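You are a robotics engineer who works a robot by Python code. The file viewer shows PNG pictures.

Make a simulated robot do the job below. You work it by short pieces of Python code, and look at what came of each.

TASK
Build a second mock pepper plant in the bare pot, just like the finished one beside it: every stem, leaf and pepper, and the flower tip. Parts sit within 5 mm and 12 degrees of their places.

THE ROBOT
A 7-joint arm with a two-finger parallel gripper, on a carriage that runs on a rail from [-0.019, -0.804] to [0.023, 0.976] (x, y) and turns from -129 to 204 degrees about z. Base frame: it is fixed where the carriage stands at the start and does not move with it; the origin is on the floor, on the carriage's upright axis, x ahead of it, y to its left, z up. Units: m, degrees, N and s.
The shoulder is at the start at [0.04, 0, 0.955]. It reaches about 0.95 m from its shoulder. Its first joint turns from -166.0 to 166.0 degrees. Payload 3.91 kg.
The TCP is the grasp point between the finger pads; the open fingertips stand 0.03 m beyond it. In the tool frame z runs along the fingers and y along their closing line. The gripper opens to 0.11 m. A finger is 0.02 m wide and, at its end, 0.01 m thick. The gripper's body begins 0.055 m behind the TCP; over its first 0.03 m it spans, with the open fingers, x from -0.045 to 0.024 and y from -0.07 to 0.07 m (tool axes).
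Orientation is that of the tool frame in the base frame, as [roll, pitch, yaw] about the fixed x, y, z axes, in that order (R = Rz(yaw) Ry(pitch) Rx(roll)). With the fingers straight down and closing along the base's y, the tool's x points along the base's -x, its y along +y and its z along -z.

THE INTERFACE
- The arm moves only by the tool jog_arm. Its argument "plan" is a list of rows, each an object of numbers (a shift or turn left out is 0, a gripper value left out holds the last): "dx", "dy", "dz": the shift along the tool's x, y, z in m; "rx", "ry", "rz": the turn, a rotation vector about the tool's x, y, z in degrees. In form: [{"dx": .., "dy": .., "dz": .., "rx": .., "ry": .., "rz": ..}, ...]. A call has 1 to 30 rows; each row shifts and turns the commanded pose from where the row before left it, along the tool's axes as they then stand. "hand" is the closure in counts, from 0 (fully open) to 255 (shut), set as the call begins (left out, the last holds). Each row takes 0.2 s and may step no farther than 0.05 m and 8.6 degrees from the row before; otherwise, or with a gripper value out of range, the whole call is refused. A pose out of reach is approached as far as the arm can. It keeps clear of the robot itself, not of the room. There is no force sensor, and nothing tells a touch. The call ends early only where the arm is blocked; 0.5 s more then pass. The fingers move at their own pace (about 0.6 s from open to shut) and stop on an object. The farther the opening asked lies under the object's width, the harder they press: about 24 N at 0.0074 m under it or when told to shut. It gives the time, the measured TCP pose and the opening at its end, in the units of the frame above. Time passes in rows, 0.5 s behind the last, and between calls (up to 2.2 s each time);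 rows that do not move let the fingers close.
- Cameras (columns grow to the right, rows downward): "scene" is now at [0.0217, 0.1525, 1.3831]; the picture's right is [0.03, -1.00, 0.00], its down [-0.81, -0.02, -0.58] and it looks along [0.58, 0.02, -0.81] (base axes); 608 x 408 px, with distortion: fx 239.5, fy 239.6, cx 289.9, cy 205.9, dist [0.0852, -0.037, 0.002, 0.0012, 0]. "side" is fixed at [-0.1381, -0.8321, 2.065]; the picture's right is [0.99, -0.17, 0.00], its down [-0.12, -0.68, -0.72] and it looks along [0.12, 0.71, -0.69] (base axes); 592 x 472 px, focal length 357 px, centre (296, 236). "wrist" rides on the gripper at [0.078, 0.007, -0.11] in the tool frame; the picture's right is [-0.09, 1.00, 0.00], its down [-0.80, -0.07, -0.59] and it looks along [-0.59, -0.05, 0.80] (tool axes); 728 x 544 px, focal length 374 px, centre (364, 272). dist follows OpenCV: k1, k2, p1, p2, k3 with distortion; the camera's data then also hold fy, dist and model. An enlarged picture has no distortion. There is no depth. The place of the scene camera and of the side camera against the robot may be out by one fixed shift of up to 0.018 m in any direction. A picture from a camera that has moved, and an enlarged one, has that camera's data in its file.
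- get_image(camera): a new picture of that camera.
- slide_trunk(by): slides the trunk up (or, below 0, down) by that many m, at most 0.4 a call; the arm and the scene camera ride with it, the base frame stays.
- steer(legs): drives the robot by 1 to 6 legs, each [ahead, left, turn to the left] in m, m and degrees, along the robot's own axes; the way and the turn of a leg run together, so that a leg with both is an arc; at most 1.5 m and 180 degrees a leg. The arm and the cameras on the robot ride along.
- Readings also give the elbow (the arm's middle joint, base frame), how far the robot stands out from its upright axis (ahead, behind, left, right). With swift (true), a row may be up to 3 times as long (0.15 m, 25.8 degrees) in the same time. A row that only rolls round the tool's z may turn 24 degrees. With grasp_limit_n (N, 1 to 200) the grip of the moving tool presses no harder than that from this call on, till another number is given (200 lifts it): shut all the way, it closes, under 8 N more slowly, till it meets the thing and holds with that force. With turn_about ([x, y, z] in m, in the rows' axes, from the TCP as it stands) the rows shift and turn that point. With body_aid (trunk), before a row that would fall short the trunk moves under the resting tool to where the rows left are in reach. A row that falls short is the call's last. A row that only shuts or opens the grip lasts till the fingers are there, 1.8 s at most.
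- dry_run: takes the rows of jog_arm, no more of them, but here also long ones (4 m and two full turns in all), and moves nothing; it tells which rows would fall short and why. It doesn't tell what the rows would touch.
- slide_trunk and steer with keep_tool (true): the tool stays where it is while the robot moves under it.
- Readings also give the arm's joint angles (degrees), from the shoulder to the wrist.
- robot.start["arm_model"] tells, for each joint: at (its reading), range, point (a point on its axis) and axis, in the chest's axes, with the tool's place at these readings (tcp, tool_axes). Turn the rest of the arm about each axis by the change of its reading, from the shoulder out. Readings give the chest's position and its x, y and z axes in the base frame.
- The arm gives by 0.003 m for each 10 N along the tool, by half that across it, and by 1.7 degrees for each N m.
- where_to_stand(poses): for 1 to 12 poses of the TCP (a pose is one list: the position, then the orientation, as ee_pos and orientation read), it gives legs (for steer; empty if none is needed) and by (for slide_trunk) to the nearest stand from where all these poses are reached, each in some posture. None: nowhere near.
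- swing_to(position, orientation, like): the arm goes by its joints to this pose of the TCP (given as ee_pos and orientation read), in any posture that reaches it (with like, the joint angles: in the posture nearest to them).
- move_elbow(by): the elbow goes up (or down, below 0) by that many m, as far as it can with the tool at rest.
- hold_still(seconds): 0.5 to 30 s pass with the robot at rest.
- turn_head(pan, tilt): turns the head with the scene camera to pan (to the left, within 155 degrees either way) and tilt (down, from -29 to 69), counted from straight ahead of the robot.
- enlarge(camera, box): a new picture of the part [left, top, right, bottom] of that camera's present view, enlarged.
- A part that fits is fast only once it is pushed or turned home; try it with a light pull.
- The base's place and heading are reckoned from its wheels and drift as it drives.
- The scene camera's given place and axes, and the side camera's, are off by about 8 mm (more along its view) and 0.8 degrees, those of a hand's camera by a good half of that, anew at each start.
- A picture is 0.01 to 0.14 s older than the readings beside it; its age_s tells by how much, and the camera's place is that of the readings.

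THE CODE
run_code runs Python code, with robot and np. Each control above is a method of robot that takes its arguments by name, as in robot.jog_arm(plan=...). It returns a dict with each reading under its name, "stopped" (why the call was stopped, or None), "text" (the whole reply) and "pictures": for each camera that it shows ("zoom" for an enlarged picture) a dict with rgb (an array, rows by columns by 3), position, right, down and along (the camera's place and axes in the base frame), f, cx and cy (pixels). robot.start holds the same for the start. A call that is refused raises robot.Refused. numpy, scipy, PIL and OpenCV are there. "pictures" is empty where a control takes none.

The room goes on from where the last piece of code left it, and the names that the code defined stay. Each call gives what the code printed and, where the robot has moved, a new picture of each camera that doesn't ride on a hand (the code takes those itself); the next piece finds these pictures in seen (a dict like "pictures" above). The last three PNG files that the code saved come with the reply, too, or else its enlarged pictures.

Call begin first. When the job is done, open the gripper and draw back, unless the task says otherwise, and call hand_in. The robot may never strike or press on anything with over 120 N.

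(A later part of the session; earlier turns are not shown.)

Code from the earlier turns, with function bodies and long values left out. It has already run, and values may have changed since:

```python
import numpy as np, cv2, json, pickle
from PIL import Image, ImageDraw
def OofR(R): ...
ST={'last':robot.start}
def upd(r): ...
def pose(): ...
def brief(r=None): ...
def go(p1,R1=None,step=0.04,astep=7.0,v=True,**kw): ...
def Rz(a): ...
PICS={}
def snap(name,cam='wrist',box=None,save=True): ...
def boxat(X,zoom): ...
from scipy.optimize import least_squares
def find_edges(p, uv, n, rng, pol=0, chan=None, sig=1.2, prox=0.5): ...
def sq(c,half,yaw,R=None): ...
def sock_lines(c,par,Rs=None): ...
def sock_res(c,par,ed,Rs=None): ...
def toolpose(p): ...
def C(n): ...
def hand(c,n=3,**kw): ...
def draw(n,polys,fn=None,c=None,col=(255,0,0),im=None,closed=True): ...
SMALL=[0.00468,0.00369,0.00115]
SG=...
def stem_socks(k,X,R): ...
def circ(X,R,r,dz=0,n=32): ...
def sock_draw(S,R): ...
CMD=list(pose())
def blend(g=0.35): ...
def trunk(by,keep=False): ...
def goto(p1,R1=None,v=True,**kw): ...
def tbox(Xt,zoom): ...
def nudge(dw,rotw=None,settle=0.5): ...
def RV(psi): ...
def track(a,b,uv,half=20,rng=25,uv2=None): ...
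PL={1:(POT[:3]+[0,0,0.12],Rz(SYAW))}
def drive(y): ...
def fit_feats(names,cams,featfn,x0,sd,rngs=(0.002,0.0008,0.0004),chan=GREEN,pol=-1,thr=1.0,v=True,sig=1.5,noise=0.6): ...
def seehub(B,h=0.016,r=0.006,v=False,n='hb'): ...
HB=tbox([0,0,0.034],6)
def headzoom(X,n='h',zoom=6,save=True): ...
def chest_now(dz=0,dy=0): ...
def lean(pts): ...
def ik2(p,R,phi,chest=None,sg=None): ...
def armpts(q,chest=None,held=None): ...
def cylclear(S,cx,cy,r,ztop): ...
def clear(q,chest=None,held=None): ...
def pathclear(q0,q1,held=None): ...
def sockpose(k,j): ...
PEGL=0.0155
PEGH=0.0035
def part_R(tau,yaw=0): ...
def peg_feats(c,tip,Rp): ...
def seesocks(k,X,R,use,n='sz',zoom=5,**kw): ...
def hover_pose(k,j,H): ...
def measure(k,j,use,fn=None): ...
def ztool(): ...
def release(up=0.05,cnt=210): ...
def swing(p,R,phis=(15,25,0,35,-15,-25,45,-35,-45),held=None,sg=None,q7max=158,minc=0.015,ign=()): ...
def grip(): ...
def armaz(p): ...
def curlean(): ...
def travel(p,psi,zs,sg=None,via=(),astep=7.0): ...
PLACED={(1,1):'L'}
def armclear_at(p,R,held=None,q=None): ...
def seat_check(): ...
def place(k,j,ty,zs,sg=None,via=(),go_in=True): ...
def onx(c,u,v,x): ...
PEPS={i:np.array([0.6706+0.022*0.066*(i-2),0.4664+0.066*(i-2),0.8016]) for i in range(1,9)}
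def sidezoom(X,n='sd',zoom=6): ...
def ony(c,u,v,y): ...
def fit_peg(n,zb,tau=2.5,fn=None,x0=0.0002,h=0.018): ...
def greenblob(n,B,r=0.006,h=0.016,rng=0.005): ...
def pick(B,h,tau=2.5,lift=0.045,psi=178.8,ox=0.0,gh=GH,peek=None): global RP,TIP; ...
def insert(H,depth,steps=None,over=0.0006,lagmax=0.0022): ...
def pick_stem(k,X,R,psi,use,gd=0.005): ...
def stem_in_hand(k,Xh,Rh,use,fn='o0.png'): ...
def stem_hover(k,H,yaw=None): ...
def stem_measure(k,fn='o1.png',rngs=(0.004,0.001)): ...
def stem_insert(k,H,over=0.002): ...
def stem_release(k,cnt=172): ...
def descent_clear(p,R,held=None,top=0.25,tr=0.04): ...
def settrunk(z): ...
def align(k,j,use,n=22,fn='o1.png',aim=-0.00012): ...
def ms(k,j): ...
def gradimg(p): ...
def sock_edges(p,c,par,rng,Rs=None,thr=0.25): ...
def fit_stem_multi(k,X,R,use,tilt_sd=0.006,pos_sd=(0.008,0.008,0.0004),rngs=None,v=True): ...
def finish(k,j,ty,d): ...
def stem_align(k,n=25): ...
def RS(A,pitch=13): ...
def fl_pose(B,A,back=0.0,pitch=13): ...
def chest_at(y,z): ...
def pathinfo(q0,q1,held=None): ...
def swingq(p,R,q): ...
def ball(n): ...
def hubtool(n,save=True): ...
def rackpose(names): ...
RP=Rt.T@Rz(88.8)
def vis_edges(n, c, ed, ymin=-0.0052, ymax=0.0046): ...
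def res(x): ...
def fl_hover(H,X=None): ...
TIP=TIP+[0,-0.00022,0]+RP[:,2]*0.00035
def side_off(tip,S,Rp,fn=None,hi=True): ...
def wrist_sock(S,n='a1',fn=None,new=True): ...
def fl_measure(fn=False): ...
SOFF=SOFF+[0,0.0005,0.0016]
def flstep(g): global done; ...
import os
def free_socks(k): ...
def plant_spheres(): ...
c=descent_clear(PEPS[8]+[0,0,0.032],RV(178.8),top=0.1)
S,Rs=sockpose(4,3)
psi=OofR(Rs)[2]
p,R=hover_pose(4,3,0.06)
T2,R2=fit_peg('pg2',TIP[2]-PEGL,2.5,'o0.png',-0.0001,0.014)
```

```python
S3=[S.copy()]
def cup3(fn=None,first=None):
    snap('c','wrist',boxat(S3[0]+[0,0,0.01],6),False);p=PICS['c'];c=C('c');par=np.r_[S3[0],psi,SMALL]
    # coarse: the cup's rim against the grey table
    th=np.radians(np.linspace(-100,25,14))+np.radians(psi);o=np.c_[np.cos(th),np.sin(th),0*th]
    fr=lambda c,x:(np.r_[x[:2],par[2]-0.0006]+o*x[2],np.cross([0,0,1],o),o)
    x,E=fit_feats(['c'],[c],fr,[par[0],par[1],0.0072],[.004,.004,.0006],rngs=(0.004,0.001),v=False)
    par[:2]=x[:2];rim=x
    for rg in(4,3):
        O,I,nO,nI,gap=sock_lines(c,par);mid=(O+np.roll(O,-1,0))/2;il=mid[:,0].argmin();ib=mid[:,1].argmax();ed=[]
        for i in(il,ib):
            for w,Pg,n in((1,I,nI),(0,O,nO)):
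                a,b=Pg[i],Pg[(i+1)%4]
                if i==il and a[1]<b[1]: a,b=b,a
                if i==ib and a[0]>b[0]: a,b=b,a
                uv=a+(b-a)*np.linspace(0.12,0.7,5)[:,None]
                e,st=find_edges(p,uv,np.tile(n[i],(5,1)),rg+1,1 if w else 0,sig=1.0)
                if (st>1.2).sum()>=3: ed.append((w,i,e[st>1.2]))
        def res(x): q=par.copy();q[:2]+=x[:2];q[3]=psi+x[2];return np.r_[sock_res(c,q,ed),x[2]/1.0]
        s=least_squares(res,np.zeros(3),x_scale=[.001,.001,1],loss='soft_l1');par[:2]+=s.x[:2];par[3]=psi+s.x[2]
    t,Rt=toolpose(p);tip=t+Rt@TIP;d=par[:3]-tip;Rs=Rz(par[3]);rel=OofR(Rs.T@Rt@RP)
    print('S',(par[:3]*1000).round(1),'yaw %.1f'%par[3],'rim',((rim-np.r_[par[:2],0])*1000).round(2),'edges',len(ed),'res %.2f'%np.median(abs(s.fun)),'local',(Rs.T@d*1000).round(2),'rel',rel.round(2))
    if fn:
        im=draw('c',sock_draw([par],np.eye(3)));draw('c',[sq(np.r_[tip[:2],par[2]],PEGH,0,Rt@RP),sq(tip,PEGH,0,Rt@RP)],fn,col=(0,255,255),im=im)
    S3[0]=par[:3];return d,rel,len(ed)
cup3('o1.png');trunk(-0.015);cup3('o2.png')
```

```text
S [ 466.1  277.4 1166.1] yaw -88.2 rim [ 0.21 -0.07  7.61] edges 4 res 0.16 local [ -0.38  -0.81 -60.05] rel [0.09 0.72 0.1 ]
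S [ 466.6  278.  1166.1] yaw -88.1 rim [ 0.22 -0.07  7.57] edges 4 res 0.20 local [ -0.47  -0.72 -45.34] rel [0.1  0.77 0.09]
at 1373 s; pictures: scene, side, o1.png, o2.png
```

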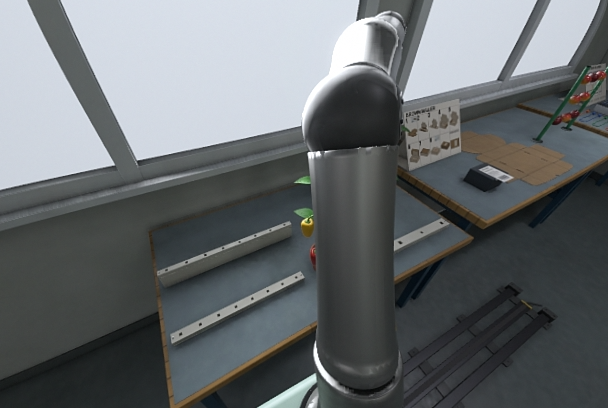

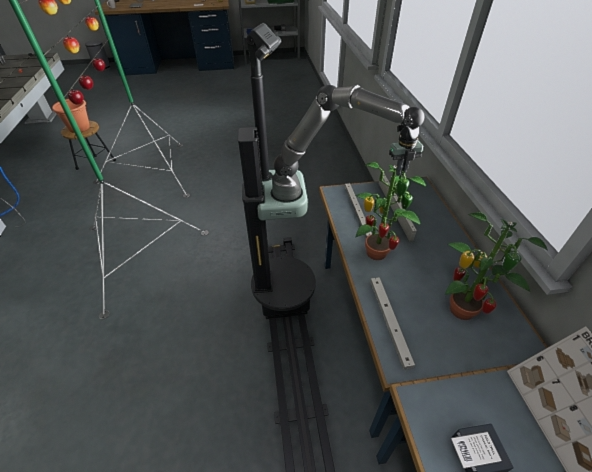

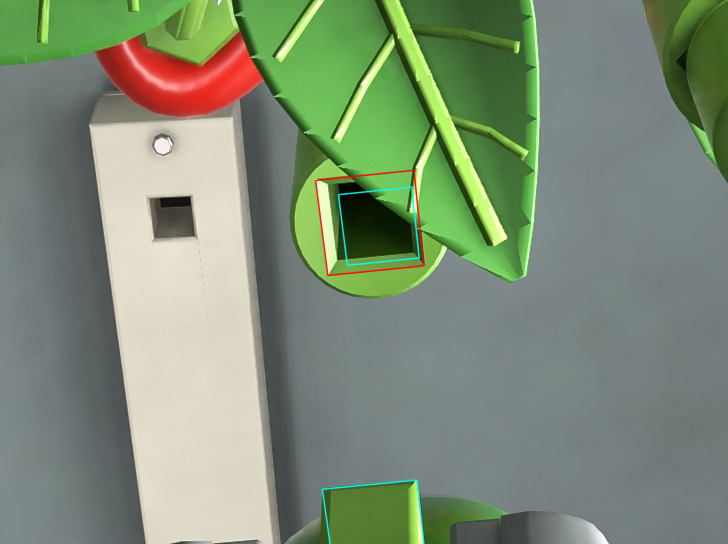

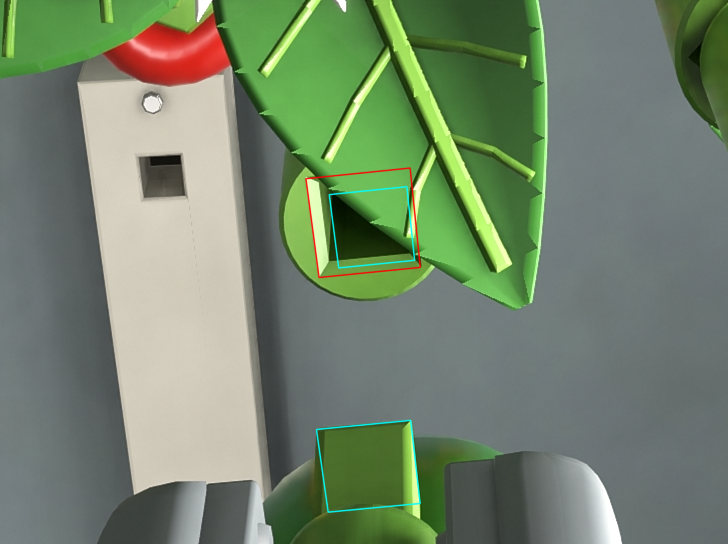

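```python
Rs=Rz(psi)
for i in range(16):
    d,rel,ne=cup3('o1.png');dl=Rs.T@d-[-0.00035,0,0];g=0.00001*max(0,i-5)
    assert ne>=3
    if abs(dl[0])<0.00028+g and abs(dl[1])<0.0003+g and abs(rel[2])<0.9 and abs(rel[0])<1 and -0.6<rel[1]<1.5: print('aligned');break
    rot=np.array([0,0,-rel[2] if abs(rel[2])>0.6 else 0.])
    if abs(rel[0])>0.7: rot[0]=-rel[0]
    if not -0.3<rel[1]<1.2: rot[1]=0.5-rel[1]
    if not rot.any() and max(abs(dl[:2]))<0.0007:
        if abs(dl[0])>0.00028 and -0.3<rel[1]-np.sign(dl[0])*0.5<1.2: rot[1]=-np.sign(dl[0])*0.5
        if abs(dl[1])>0.0003 and abs(rel[0]+np.sign(dl[1])*0.5)<0.75: rot[0]=np.sign(dl[1])*0.5
    mv=dl[:2]-np.radians(np.array([-rot[1],rot[0]]))*TIP[2]
    if rot.any() and max(abs(mv))<0.00036: mv=mv*0
    e=Rs@np.r_[mv*0.9,0];nudge([e[0],e[1],0],Rs@rot)
else: raise RuntimeError('not aligned')
H=-d[2];trunk(-0.02);H-=0.02;snap('o2','wrist',tbox([0.0,0,0.05],3));sidezoom(PL[4][0]+[0,0,-0.02],'sb');print(H)
```

```text
S [ 466.7  278.  1166.1] yaw -88.2 rim [0.25 0.05 7.7 ] edges 4 res 0.18 local [ -0.46  -0.72 -45.34] rel [0.1  0.77 0.16]
S [ 465.2  277.5 1166.1] yaw -88.0 rim [ 0.21 -0.05  7.6 ] edges 4 res 0.20 local [ -1.52  -0.28 -44.4 ] rel [ 0.05  0.73 -0.  ]
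S [ 466.   277.3 1166.1] yaw -88.2 rim [ 0.2  -0.08  7.55] edges 4 res 0.24 local [  0.76  -0.36 -44.43] rel [0.19 0.68 0.11]
S [ 466.4  277.  1166.1] yaw -88.0 rim [0.24 0.03 7.66] edges 4 res 0.21 local [  0.     0.05 -43.66] rel [ 0.1   0.71 -0.03]
S [ 465.   277.1 1166.1] yaw -88.1 rim [ 0.22 -0.08  7.57] edges 4 res 0.14 local [ -0.45   0.2  -44.16] rel [ 0.04 -0.22  0.01]
aligned
0.024162342220521733
at 1378 s; pictures: scene, side, o1.png, o2.png, sb.png
```

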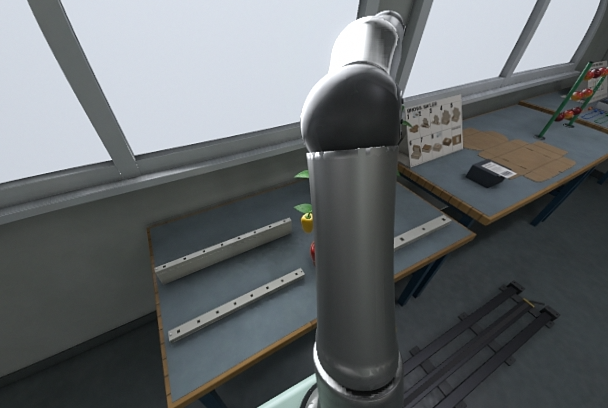

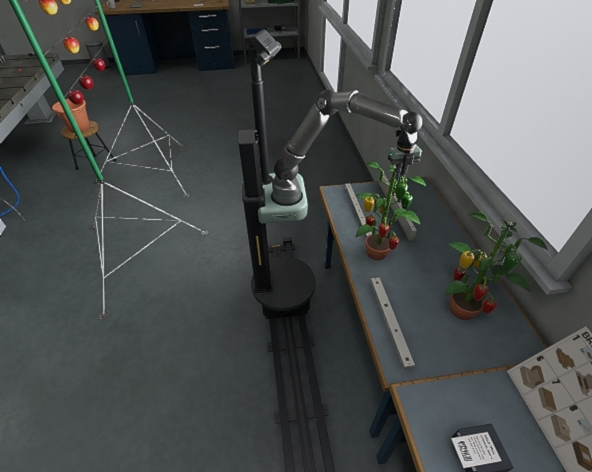

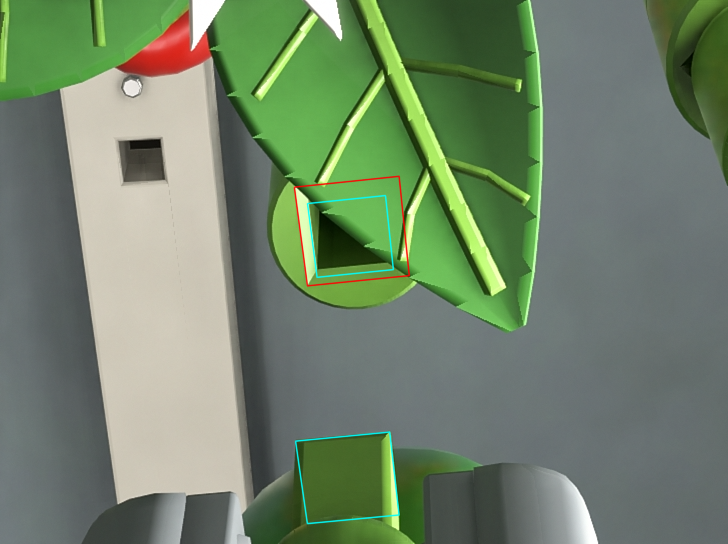

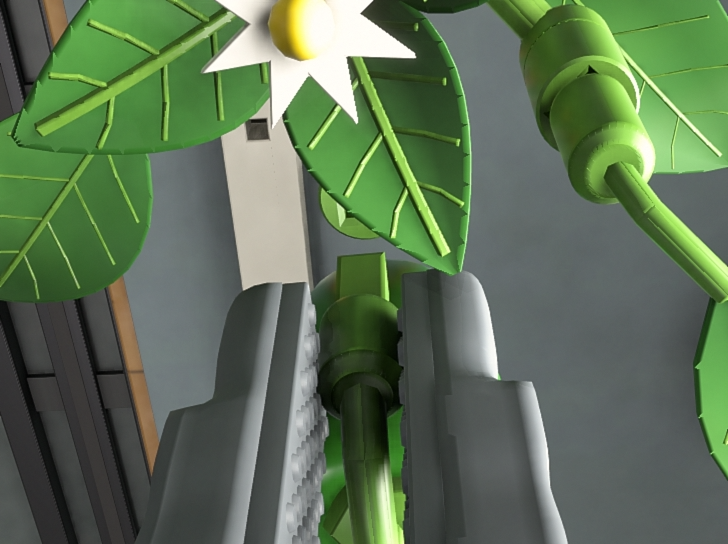

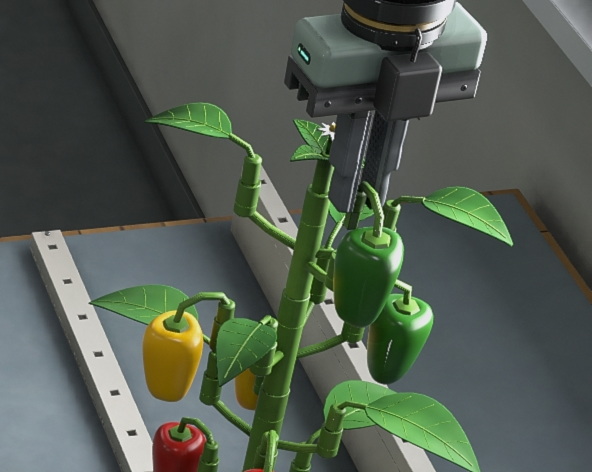

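```python
sidezoom(PL[4][0]+[0,0,-0.02],'s_ref');os.remove('s_ref.png');snap('h_ref','wrist',HB,False)
z0=np.mean([ztool()[2],CMD[0][2]]);done=0;ims=[]
def pstep(g):
    global done
    trunk(-(H+g-done));done=H+g;lag=(ztool()[2]-z0)+done
    sidezoom(PL[4][0]+[0,0,-0.02],'s_now');snap('h_now','wrist',HB,False)
    a=track('s_ref','s_now',(190,118),25,12)[0];b=track('s_ref','s_now',(470,212),25,12)[0];c=track('s_ref','s_now',(248,190),14,12)[0];h=track('h_ref','h_now',(362,450),35)[0]
    print('depth %.1f lag %.1f'%(g*1000,lag*1000),'leaf2',a.round(1),'leaf1',b.round(1),'cup2',c.round(1),'hub in grip',h.round(1))
    ims.append(PICS['s_now']['rgb'][130:360,290:430]);return max(abs(np.r_[a,b,c])),lag,abs(h).max()
for g in(-0.010,-0.002,0.0008,0.002,0.0035,0.006,0.009,0.0125,0.0145):
    m,lag,h=pstep(g)
    if m>2.0 or lag>0.0025: print('STOP');break
Image.fromarray(np.hstack(ims)).save('o1.png')
```

```text
depth -10.0 lag -0.2 leaf2 [-0.  0.] leaf1 [-0.  0.] cup2 [0. 0.] hub in grip [-1.  -1.3]
depth -2.0 lag -0.4 leaf2 [0. 0.] leaf1 [-0.  0.] cup2 [-0. -0.] hub in grip [-0.7 -1.8]
depth 0.8 lag 0.1 leaf2 [ 0.1 -0.1] leaf1 [-0.  0.] cup2 [0.1 0.1] hub in grip [-1.1 -2.1]
depth 2.0 lag 0.1 leaf2 [0.3 0.1] leaf1 [1.  1.9] cup2 [0.6 0.1] hub in grip [ 0. -3.]
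depth 3.5 lag -0.1 leaf2 [0.6 0.1] leaf1 [1.  1.9] cup2 [0.8 0. ] hub in grip [-0.4  1.3]
depth 6.0 lag 0.5 leaf2 [0.7 0.1] leaf1 [-0.8  1. ] cup2 [ 0.6 -0.2] hub in grip [-0.8 -1.7]
depth 9.0 lag -0.8 leaf2 [ 0.3 -0.1] leaf1 [0.5 0.7] cup2 [0.3 0.1] hub in grip [-2. 25.]
depth 12.5 lag -0.4 leaf2 [ 0.7 -0. ] leaf1 [0.1 0.9] cup2 [ 0.7 -0.1] hub in grip [ 25. -25.]
depth 14.5 lag -0.3 leaf2 [ 0.8 -0. ] leaf1 [-0.1  1.1] cup2 [ 0.6 -0.1] hub in grip [16.1  2.6]
at 1385 s; pictures: scene, side, s_now.png, o1.png
```

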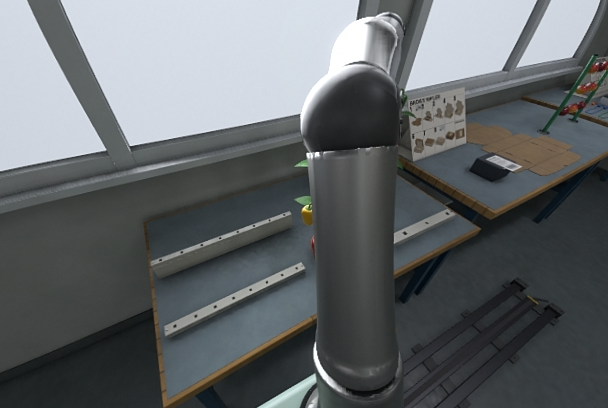

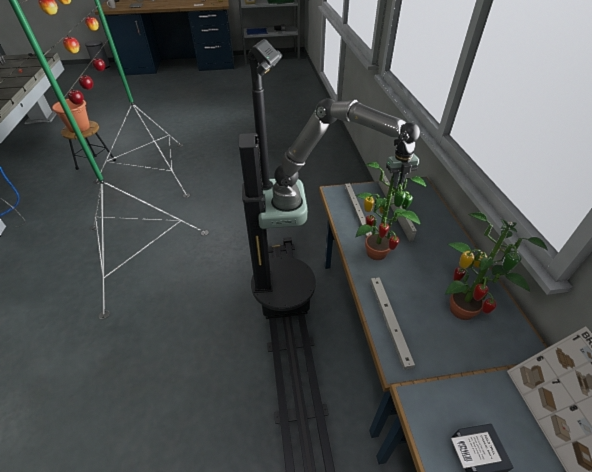

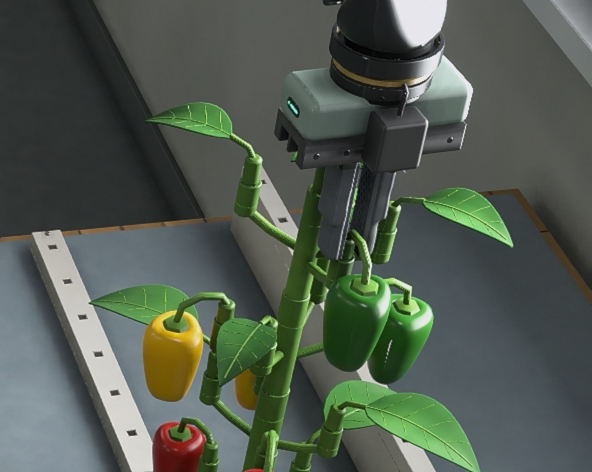

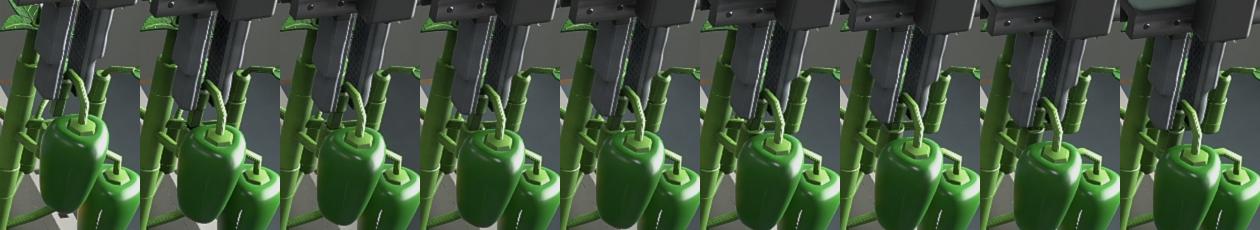

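```python
for g in(0.0158,0.0168): pstep(g)
trunk(0.0007);done-=0.0007
hand(210,n=5,grasp_limit_n=200);robot.hold_still(seconds=1.0);pstep(0.0151)
snap('w','wrist',tbox([0.02,0,0.02],2));
```

```text
depth 15.8 lag -0.7 leaf2 [ 1.4 -0.3] leaf1 [-0.4  2.3] cup2 [ 1.  -0.1] hub in grip [25. 25.]
depth 16.8 lag -0.1 leaf2 [ 0.8 -0.7] leaf1 [0.3 3.9] cup2 [1.2 0. ] hub in grip [ 11.8 -24. ]
depth 15.1 lag -0.5 leaf2 [2.9 0.9] leaf1 [1.8 7.2] cup2 [2.7 1.1] hub in grip [25.  -5.8]
at 1389 s; pictures: scene, side, s_now.png, w.png
```

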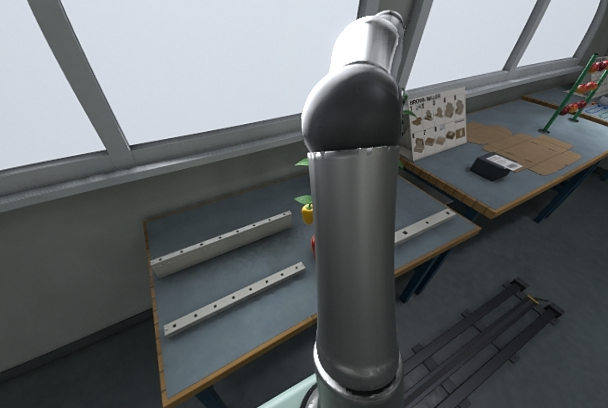

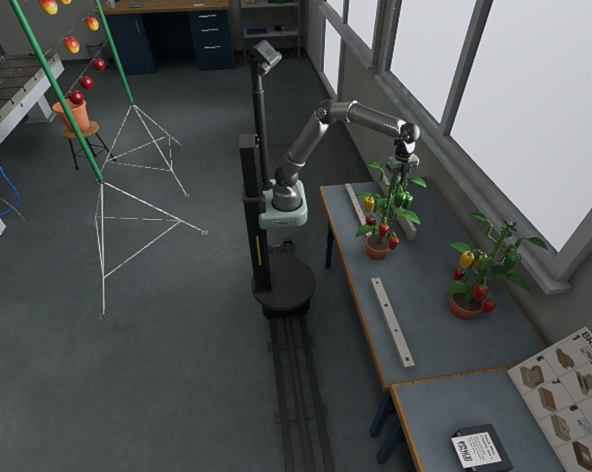

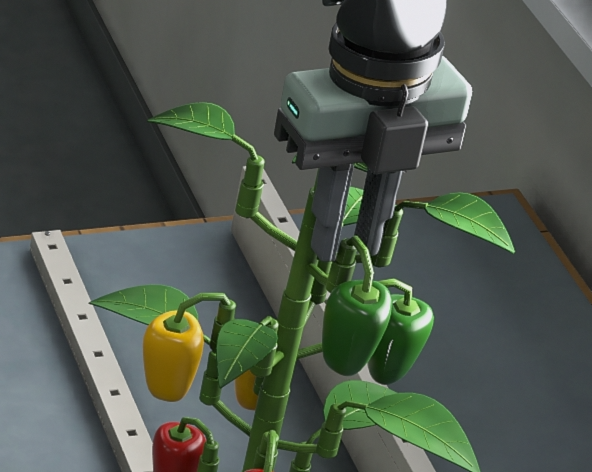

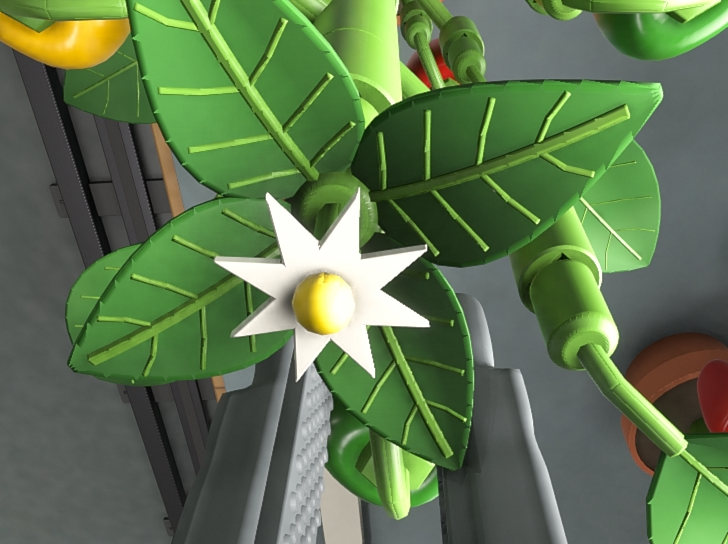

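```python
nudge(Rz(272)@[0.003,0,0]);trunk(0.012);snap('w1','wrist',tbox([0.02,0,0.03],2),False);trunk(0.03);trunk(0.03);PLACED[4,3]='P'
go(CMD[0]+Rz(272)@[0.0,0,0.04],step=0.02)
snap('w2','wrist',boxat(PL[4][0]+[0,-0.03,0],2));sidezoom(PL[4][0]+[0,0,-0.02],'sb');
```

```text
t 1394.8 pos [0.465, 0.2744, 1.3109] ori [-180.0, 2.8, 91.4] w 0.0197 q [7.4, 24.8, -42.8, 66.0, 15.0, 92.8, 38.2] base [0.0114, 0.6147, -4.3] chestz 1.1134 elb [0.2283, 0.5525, 1.4519]
at 1395 s; pictures: scene, side, w2.png, sb.png
```

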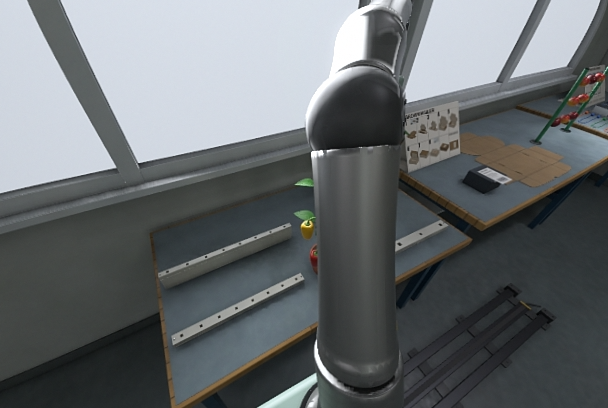

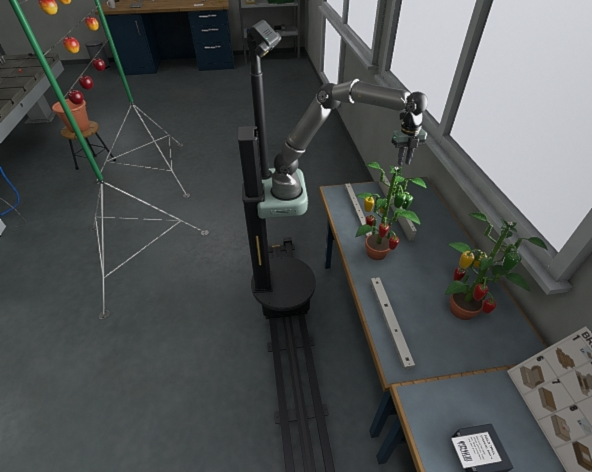

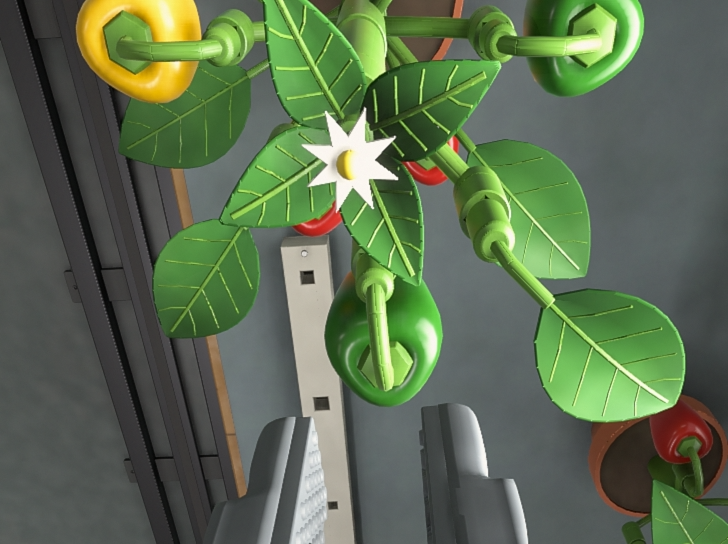

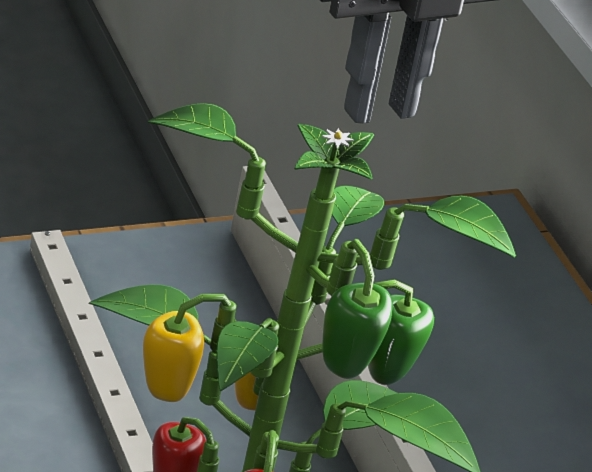

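```python
upd(robot.hold_still(seconds=3));sidezoom(PL[4][0]+[0,0,-0.02],'s_now');os.remove('s_now.png')
for nm,uv,h in(('cup2',(248,190),14),('leaf2',(190,118),25),('leaf1',(470,212),25),('joint3/4',(297,297),12),('t3 yellow hub',(222,315),12),('t3 leaf',(245,350),18),('t3 leaf far',(140,302),20),('t2 leaf',(420,420),30),('t2 hub',(325,435),14),('stem2/3',(268,400),12)):
    print(nm,track('s_ref','s_now',uv,h,12)[0].round(1))
sidezoom(np.array([0.464,0.327,0.98])+SOFF,'sa',3.6);sidezoom(np.array([0.717,-0.065,0.98])+SOFF,'sb',3.0);
```

```text
cup2 [3.8 2.4]
leaf2 [4.2 2.6]
leaf1 [ 2.9 11.1]
joint3/4 [1.2 2. ]
t3 yellow hub [1.1 1.8]
t3 leaf [1. 4.]
t3 leaf far [0.7 0.2]
t2 leaf [-0.4  0.4]
t2 hub [0.1 0.2]
stem2/3 [0.  0.2]
at 1398 s; pictures: scene, side, sa.png, sb.png
```

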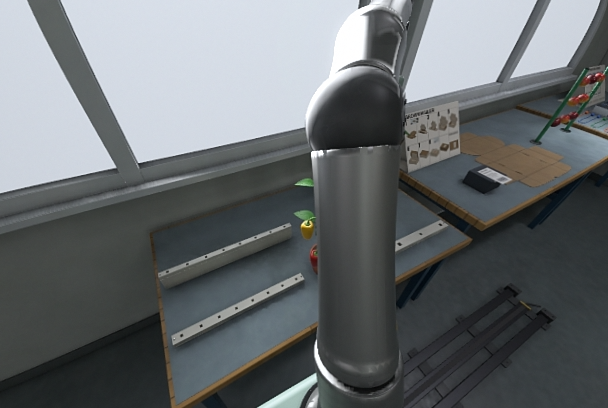

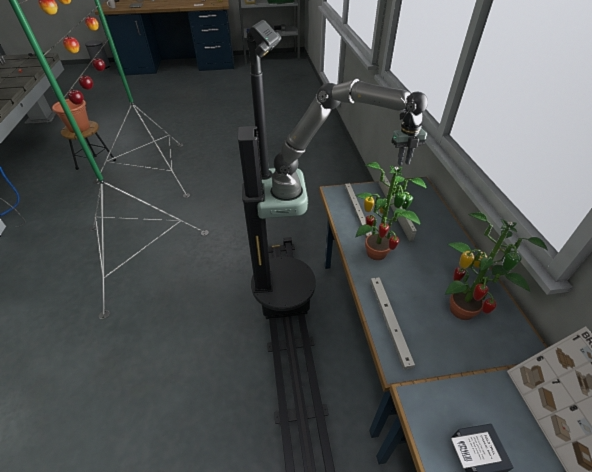

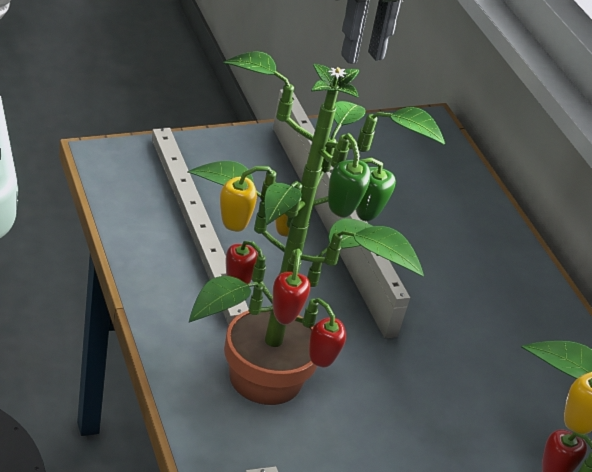

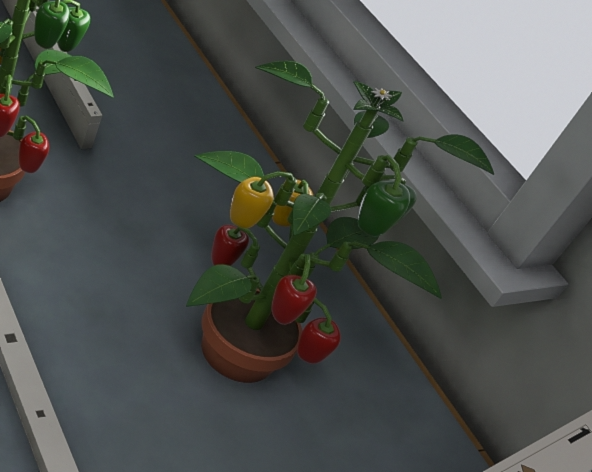

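```python
go(CMD[0]+[0,0,0.04],step=0.02)
travel([0.42,0.98,1.34],60,1.35,via=[(0.5,0.62,1.35)])
hand(0,n=5)
trunk(-0.38);upd(robot.hold_still(seconds=0.5));blend();brief()
upd(robot.turn_head(pan=-42,tilt=12))
for i,z in enumerate((1.17,1.05,0.91)):
    headzoom([0.464,0.327,z],'v%d'%i,zoom=4.5)
```

```text
t 1399.5 pos [0.4672, 0.275, 1.3496] ori [-180.0, 2.8, 91.4] w 0.0197 q [10.1, 26.4, -42.4, 56.9, 16.2, 100.2, 38.5] base [0.0114, 0.6147, -4.3] chestz 1.1134 elb [0.2378, 0.5403, 1.4425]  
travel dpsi 149 q [-47.5, 20.4, 2.7, 60.2, -0.8, 99.4, -14.4] lean 1 elb [0.1728, 0.7309, 1.4589]
t 1412.7 pos [0.4202, 0.978, 0.9698] ori [179.9, -0.1, -120.1] w 0.1099 q [-48.0, 20.2, 1.8, 60.6, -0.5, 99.2, -14.6] base [0.0114, 0.6147, -4.3] chestz 0.7355 elb [0.1764, 0.7295, 1.0791]
at 1414 s; pictures: scene, side, v0.png, v1.png, v2.png
```

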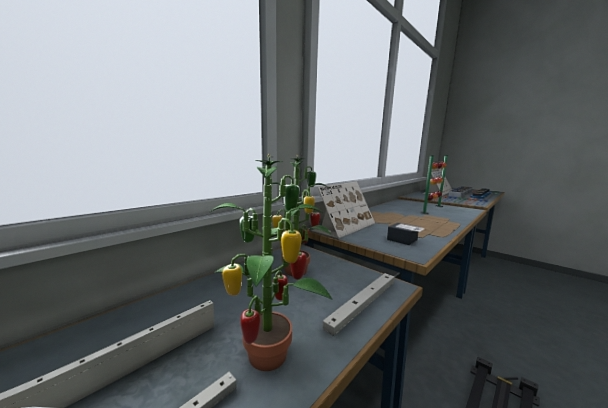

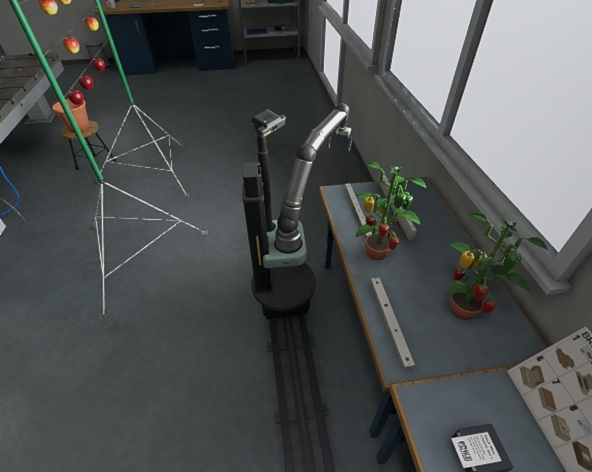

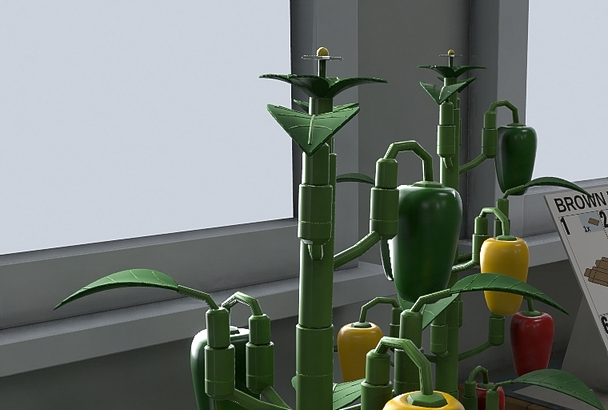

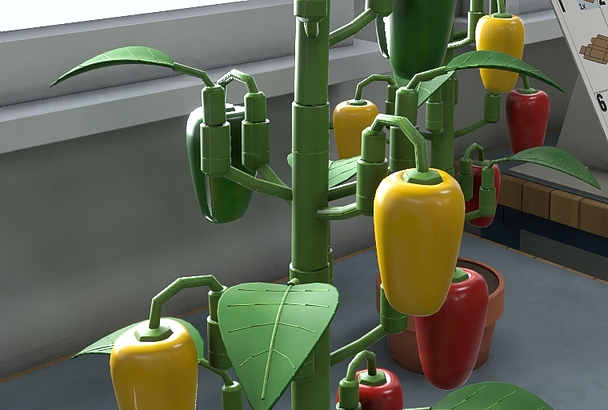

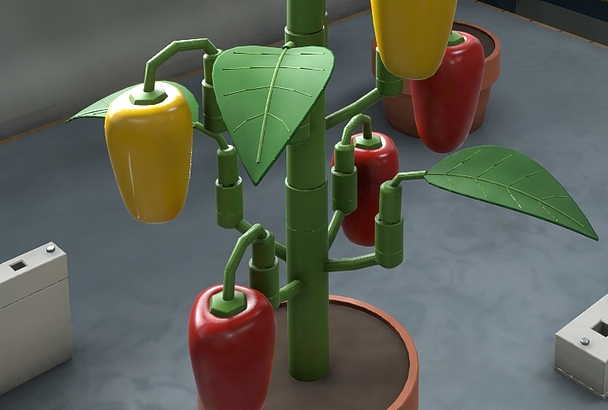

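```python
trunk(0.385);upd(robot.hold_still(seconds=0.5));blend()
travel([0.17,0.13,1.35],270,1.35,via=[(0.5,0.62,1.36),(0.40,0.30,1.36)])
brief();print(armclear_at(*pose()))
S_=armpts(np.array(ST['last']['joint angles']));print('xmax',(S_[:,0]+S_[:,3]).max())
```

```text
travel dpsi -150 q [37.9, 23.5, -54.0, 65.3, 19.1, 99.9, -0.9] lean -25 elb [0.1636, 0.4743, 1.4577]
t 1427.9 pos [0.1713, 0.1261, 1.3496] ori [-179.9, 0.0, 90.5] w 0.1099 q [37.9, 23.5, -54.0, 65.3, 19.1, 99.9, -0.9] base [0.0114, 0.6147, -4.3] chestz 1.1196 elb [0.1636, 0.4743, 1.4577]  
{'arm': 0.232, 'hand': 0.31, 'rest': 0.289, 'ik': 0.0}
xmax 0.24596366876822975
at 1428 s; pictures: scene, side
```

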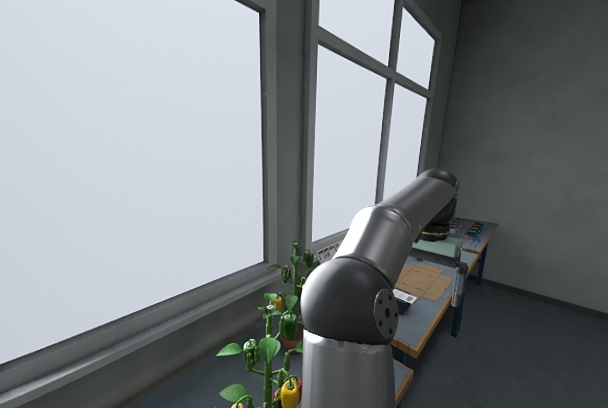

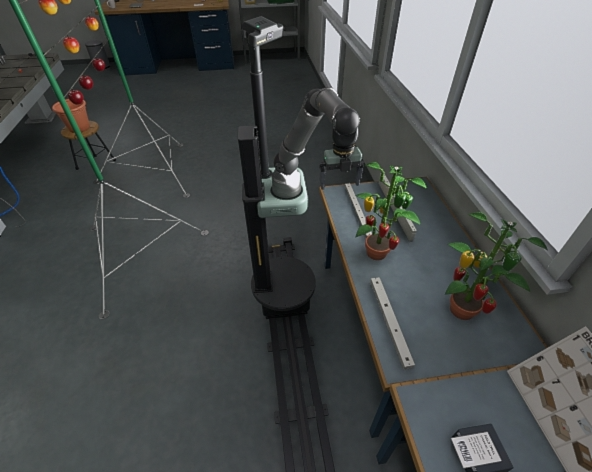

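```python
drive(-0.05);trunk(-0.36);upd(robot.hold_still(seconds=0.5));blend()
upd(robot.turn_head(pan=22,tilt=14))
for i,z in enumerate((1.17,1.04,0.89)):
    headzoom([0.464,0.327,z],'v%d'%i,zoom=3.6)
```

```text
t 1432.3 pos [0.1593, -0.5333, 1.35] ori [180.0, -0.1, 90.7] w 0.1099 q [37.7, 23.4, -54.1, 65.6, 19.0, 99.7, -0.6] base [-0.0007, -0.0467, -3.6] chestz 1.1197 elb [0.1458, -0.1853, 1.4617]
at 1440 s; pictures: scene, side, v0.png, v1.png, v2.png
```

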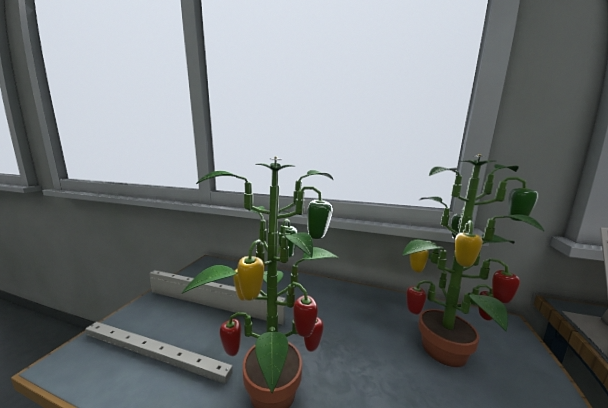

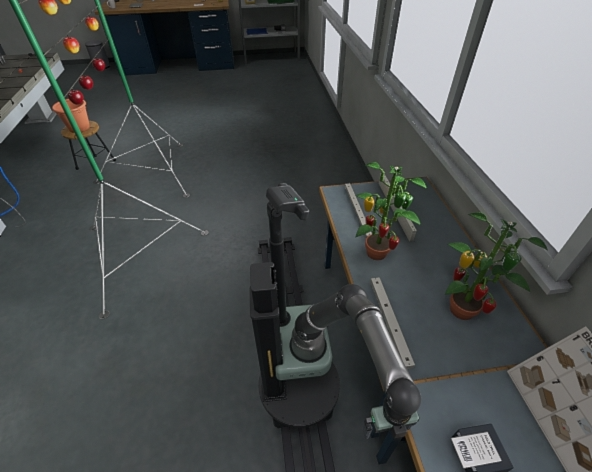

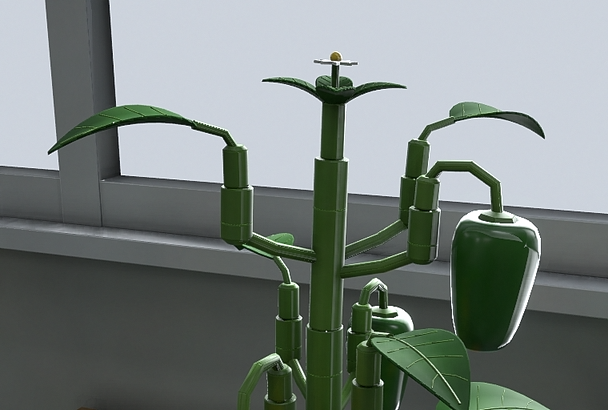

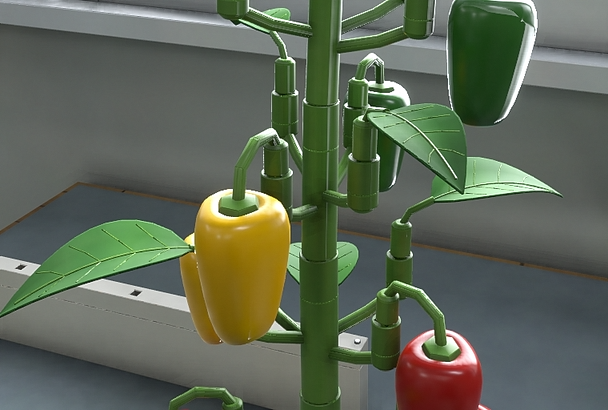

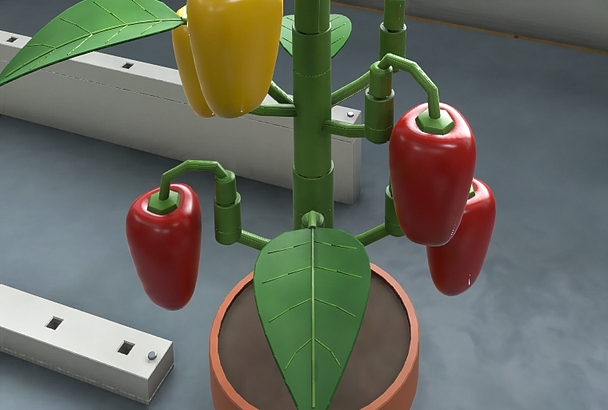

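```python
def layout(X0,dyaw):
    out=[]
    for k in(1,2,3,4):
        z=PL[k][0][2]
        for az,dz in SG[k]['cups']:
            a=np.radians(292+dyaw+az);e=np.array([np.cos(a),np.sin(a),0]);c=np.r_[X0,z+dz]
            out.append(circ(c+0.05*e,np.eye(3),0.0076,0,12))
    out.append([np.r_[X0,0.82],np.r_[X0,1.2365]]);return out
ims=[]
for nm,X0,dy in(('copy',np.array([0.464,0.327]),0),('model',np.array([0.717,-0.065]),-10)):
    upd(robot.turn_head(pan=float(np.degrees(np.arctan2(X0[1]-0.1,X0[0]-0.02))+3.6),tilt=12))
    zoom=2.6 if nm=='copy' else 3.6;col=[]
    for z in(1.135,0.92):
        p=headzoom(np.r_[X0,z],'m',zoom=zoom,save=False);im=np.clip(p['rgb']*1.25,0,255).astype(np.uint8).copy()
        col.append(draw('m',layout(X0,dy),im=im,closed=True))
    ims.append(np.vstack(col))
Image.fromarray(np.hstack(ims)).save('o1.png')
```

```text
at 1442 s; pictures: scene, side, o1.png
```

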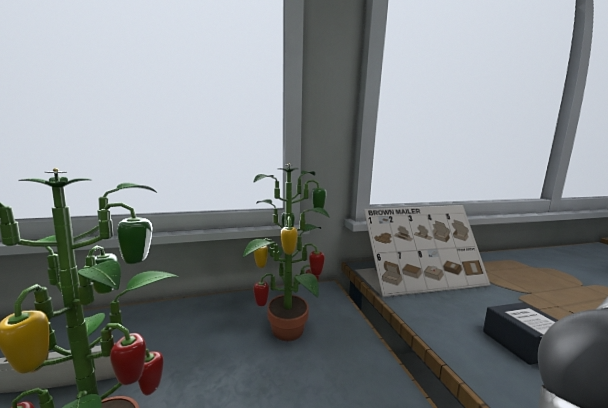

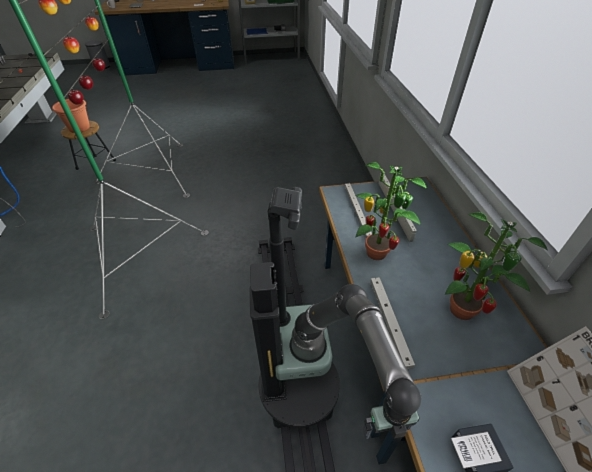

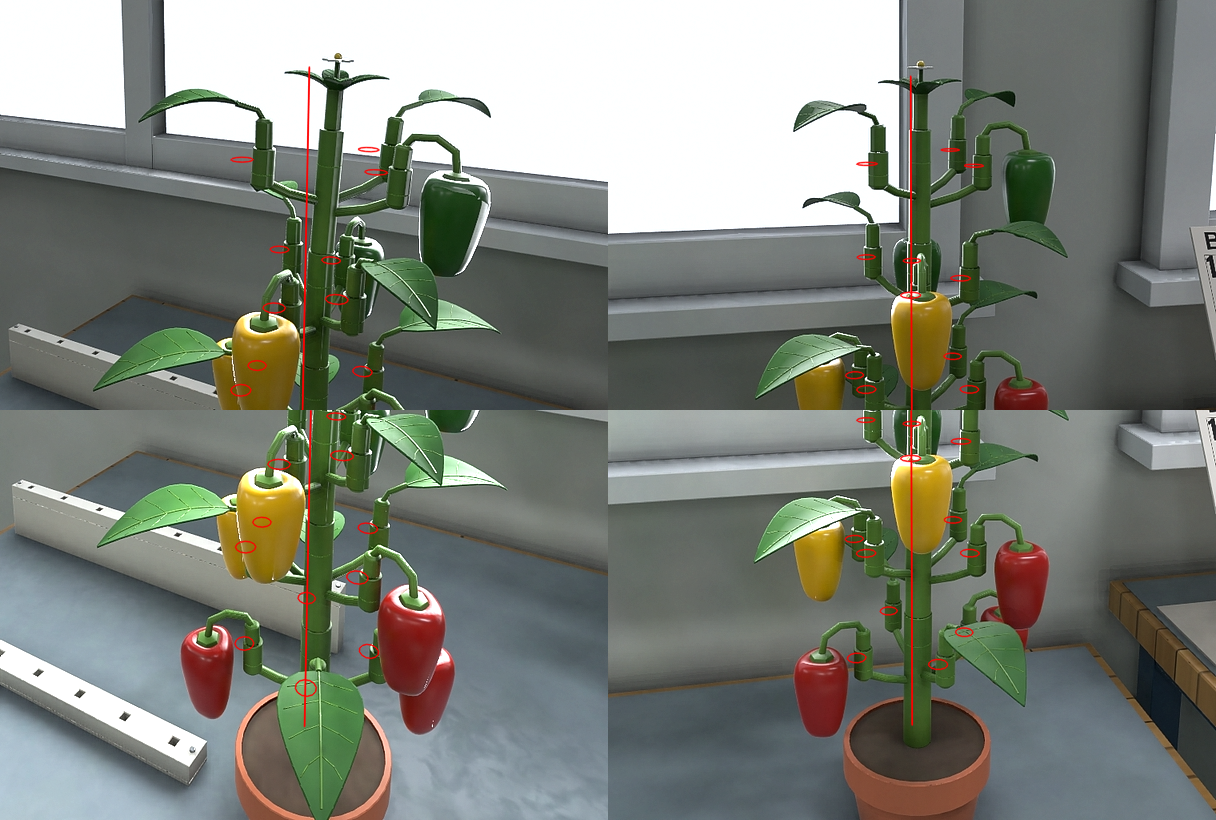

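```python
sidezoom(PL[4][0]+[0,0,-0.02],'e0');upd(robot.hold_still(seconds=15));sidezoom(PL[4][0]+[0,0,-0.02],'e1');os.remove('e0.png')
for nm,uv,h in(('flower',(337,145),25),('leaf2',(195,120),25),('leaf1',(470,222),25),('pepper',(358,325),30),('joint3/4',(298,299),12)):
    print(nm,'15 s drift px',track('e0','e1',uv,h,12)[0].round(2))
print('stem top shift since upright, px',track('s_ref','e1',(312,215),7,10)[0].round(1))
a=robot.start['pictures']['side']['rgb'];b=snap('e2','side',save=False)['rgb']
f=lambda im:cv2.resize(im[150:472,300:592],None,fx=2.2,fy=2.2,interpolation=cv2.INTER_CUBIC)
Image.fromarray(np.hstack([f(a),f(b)])).save('o1.png');brief()
```

```text
flower 15 s drift px [-0.  0.]
leaf2 15 s drift px [-0.01  0.  ]
leaf1 15 s drift px [-0.02  0.01]
pepper 15 s drift px [0.01 0.01]
joint3/4 15 s drift px [-0.03  0.02]
stem top shift since upright, px [2.7 7.2]
t 1457.1 pos [0.16, -0.5334, 0.9894] ori [180.0, -0.1, 90.7] w 0.1099 q [37.6, 23.3, -54.1, 65.9, 18.9, 99.4, -0.5] base [-0.0007, -0.0467, -3.6] chestz 0.7602 elb [0.1457, -0.184, 1.1017]
at 1457 s; pictures: scene, side, e1.png, o1.png
```

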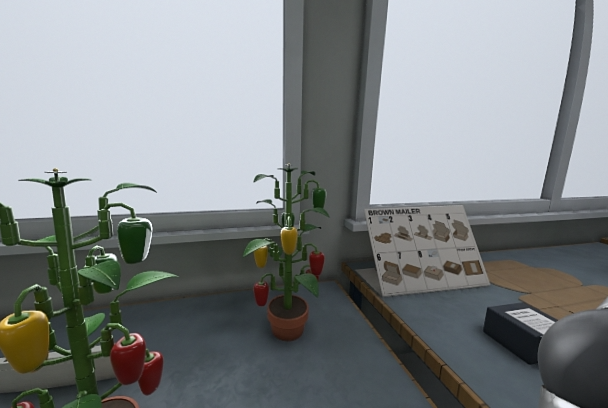

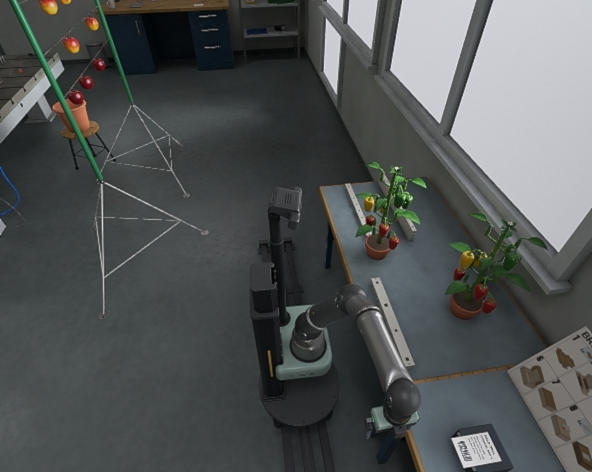

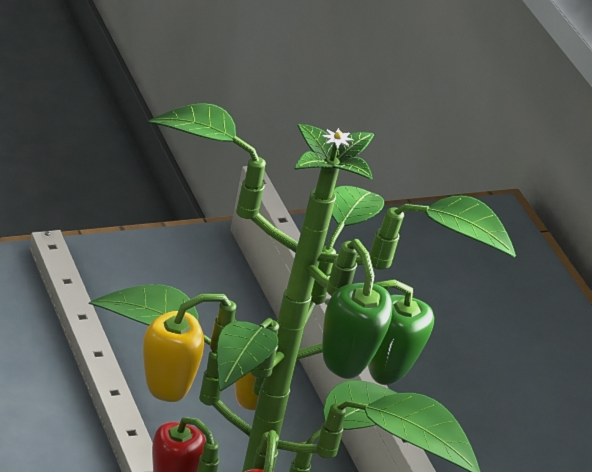

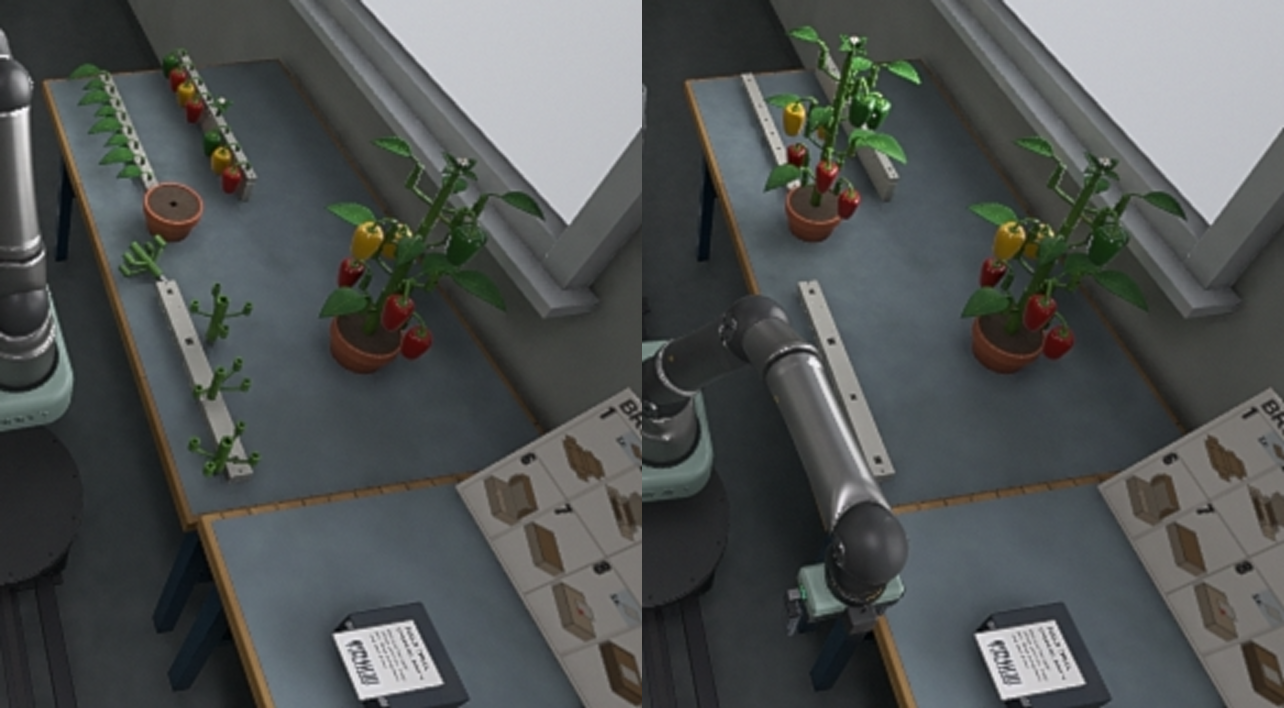

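Request:
hand_in()

```text
Handed in.
```

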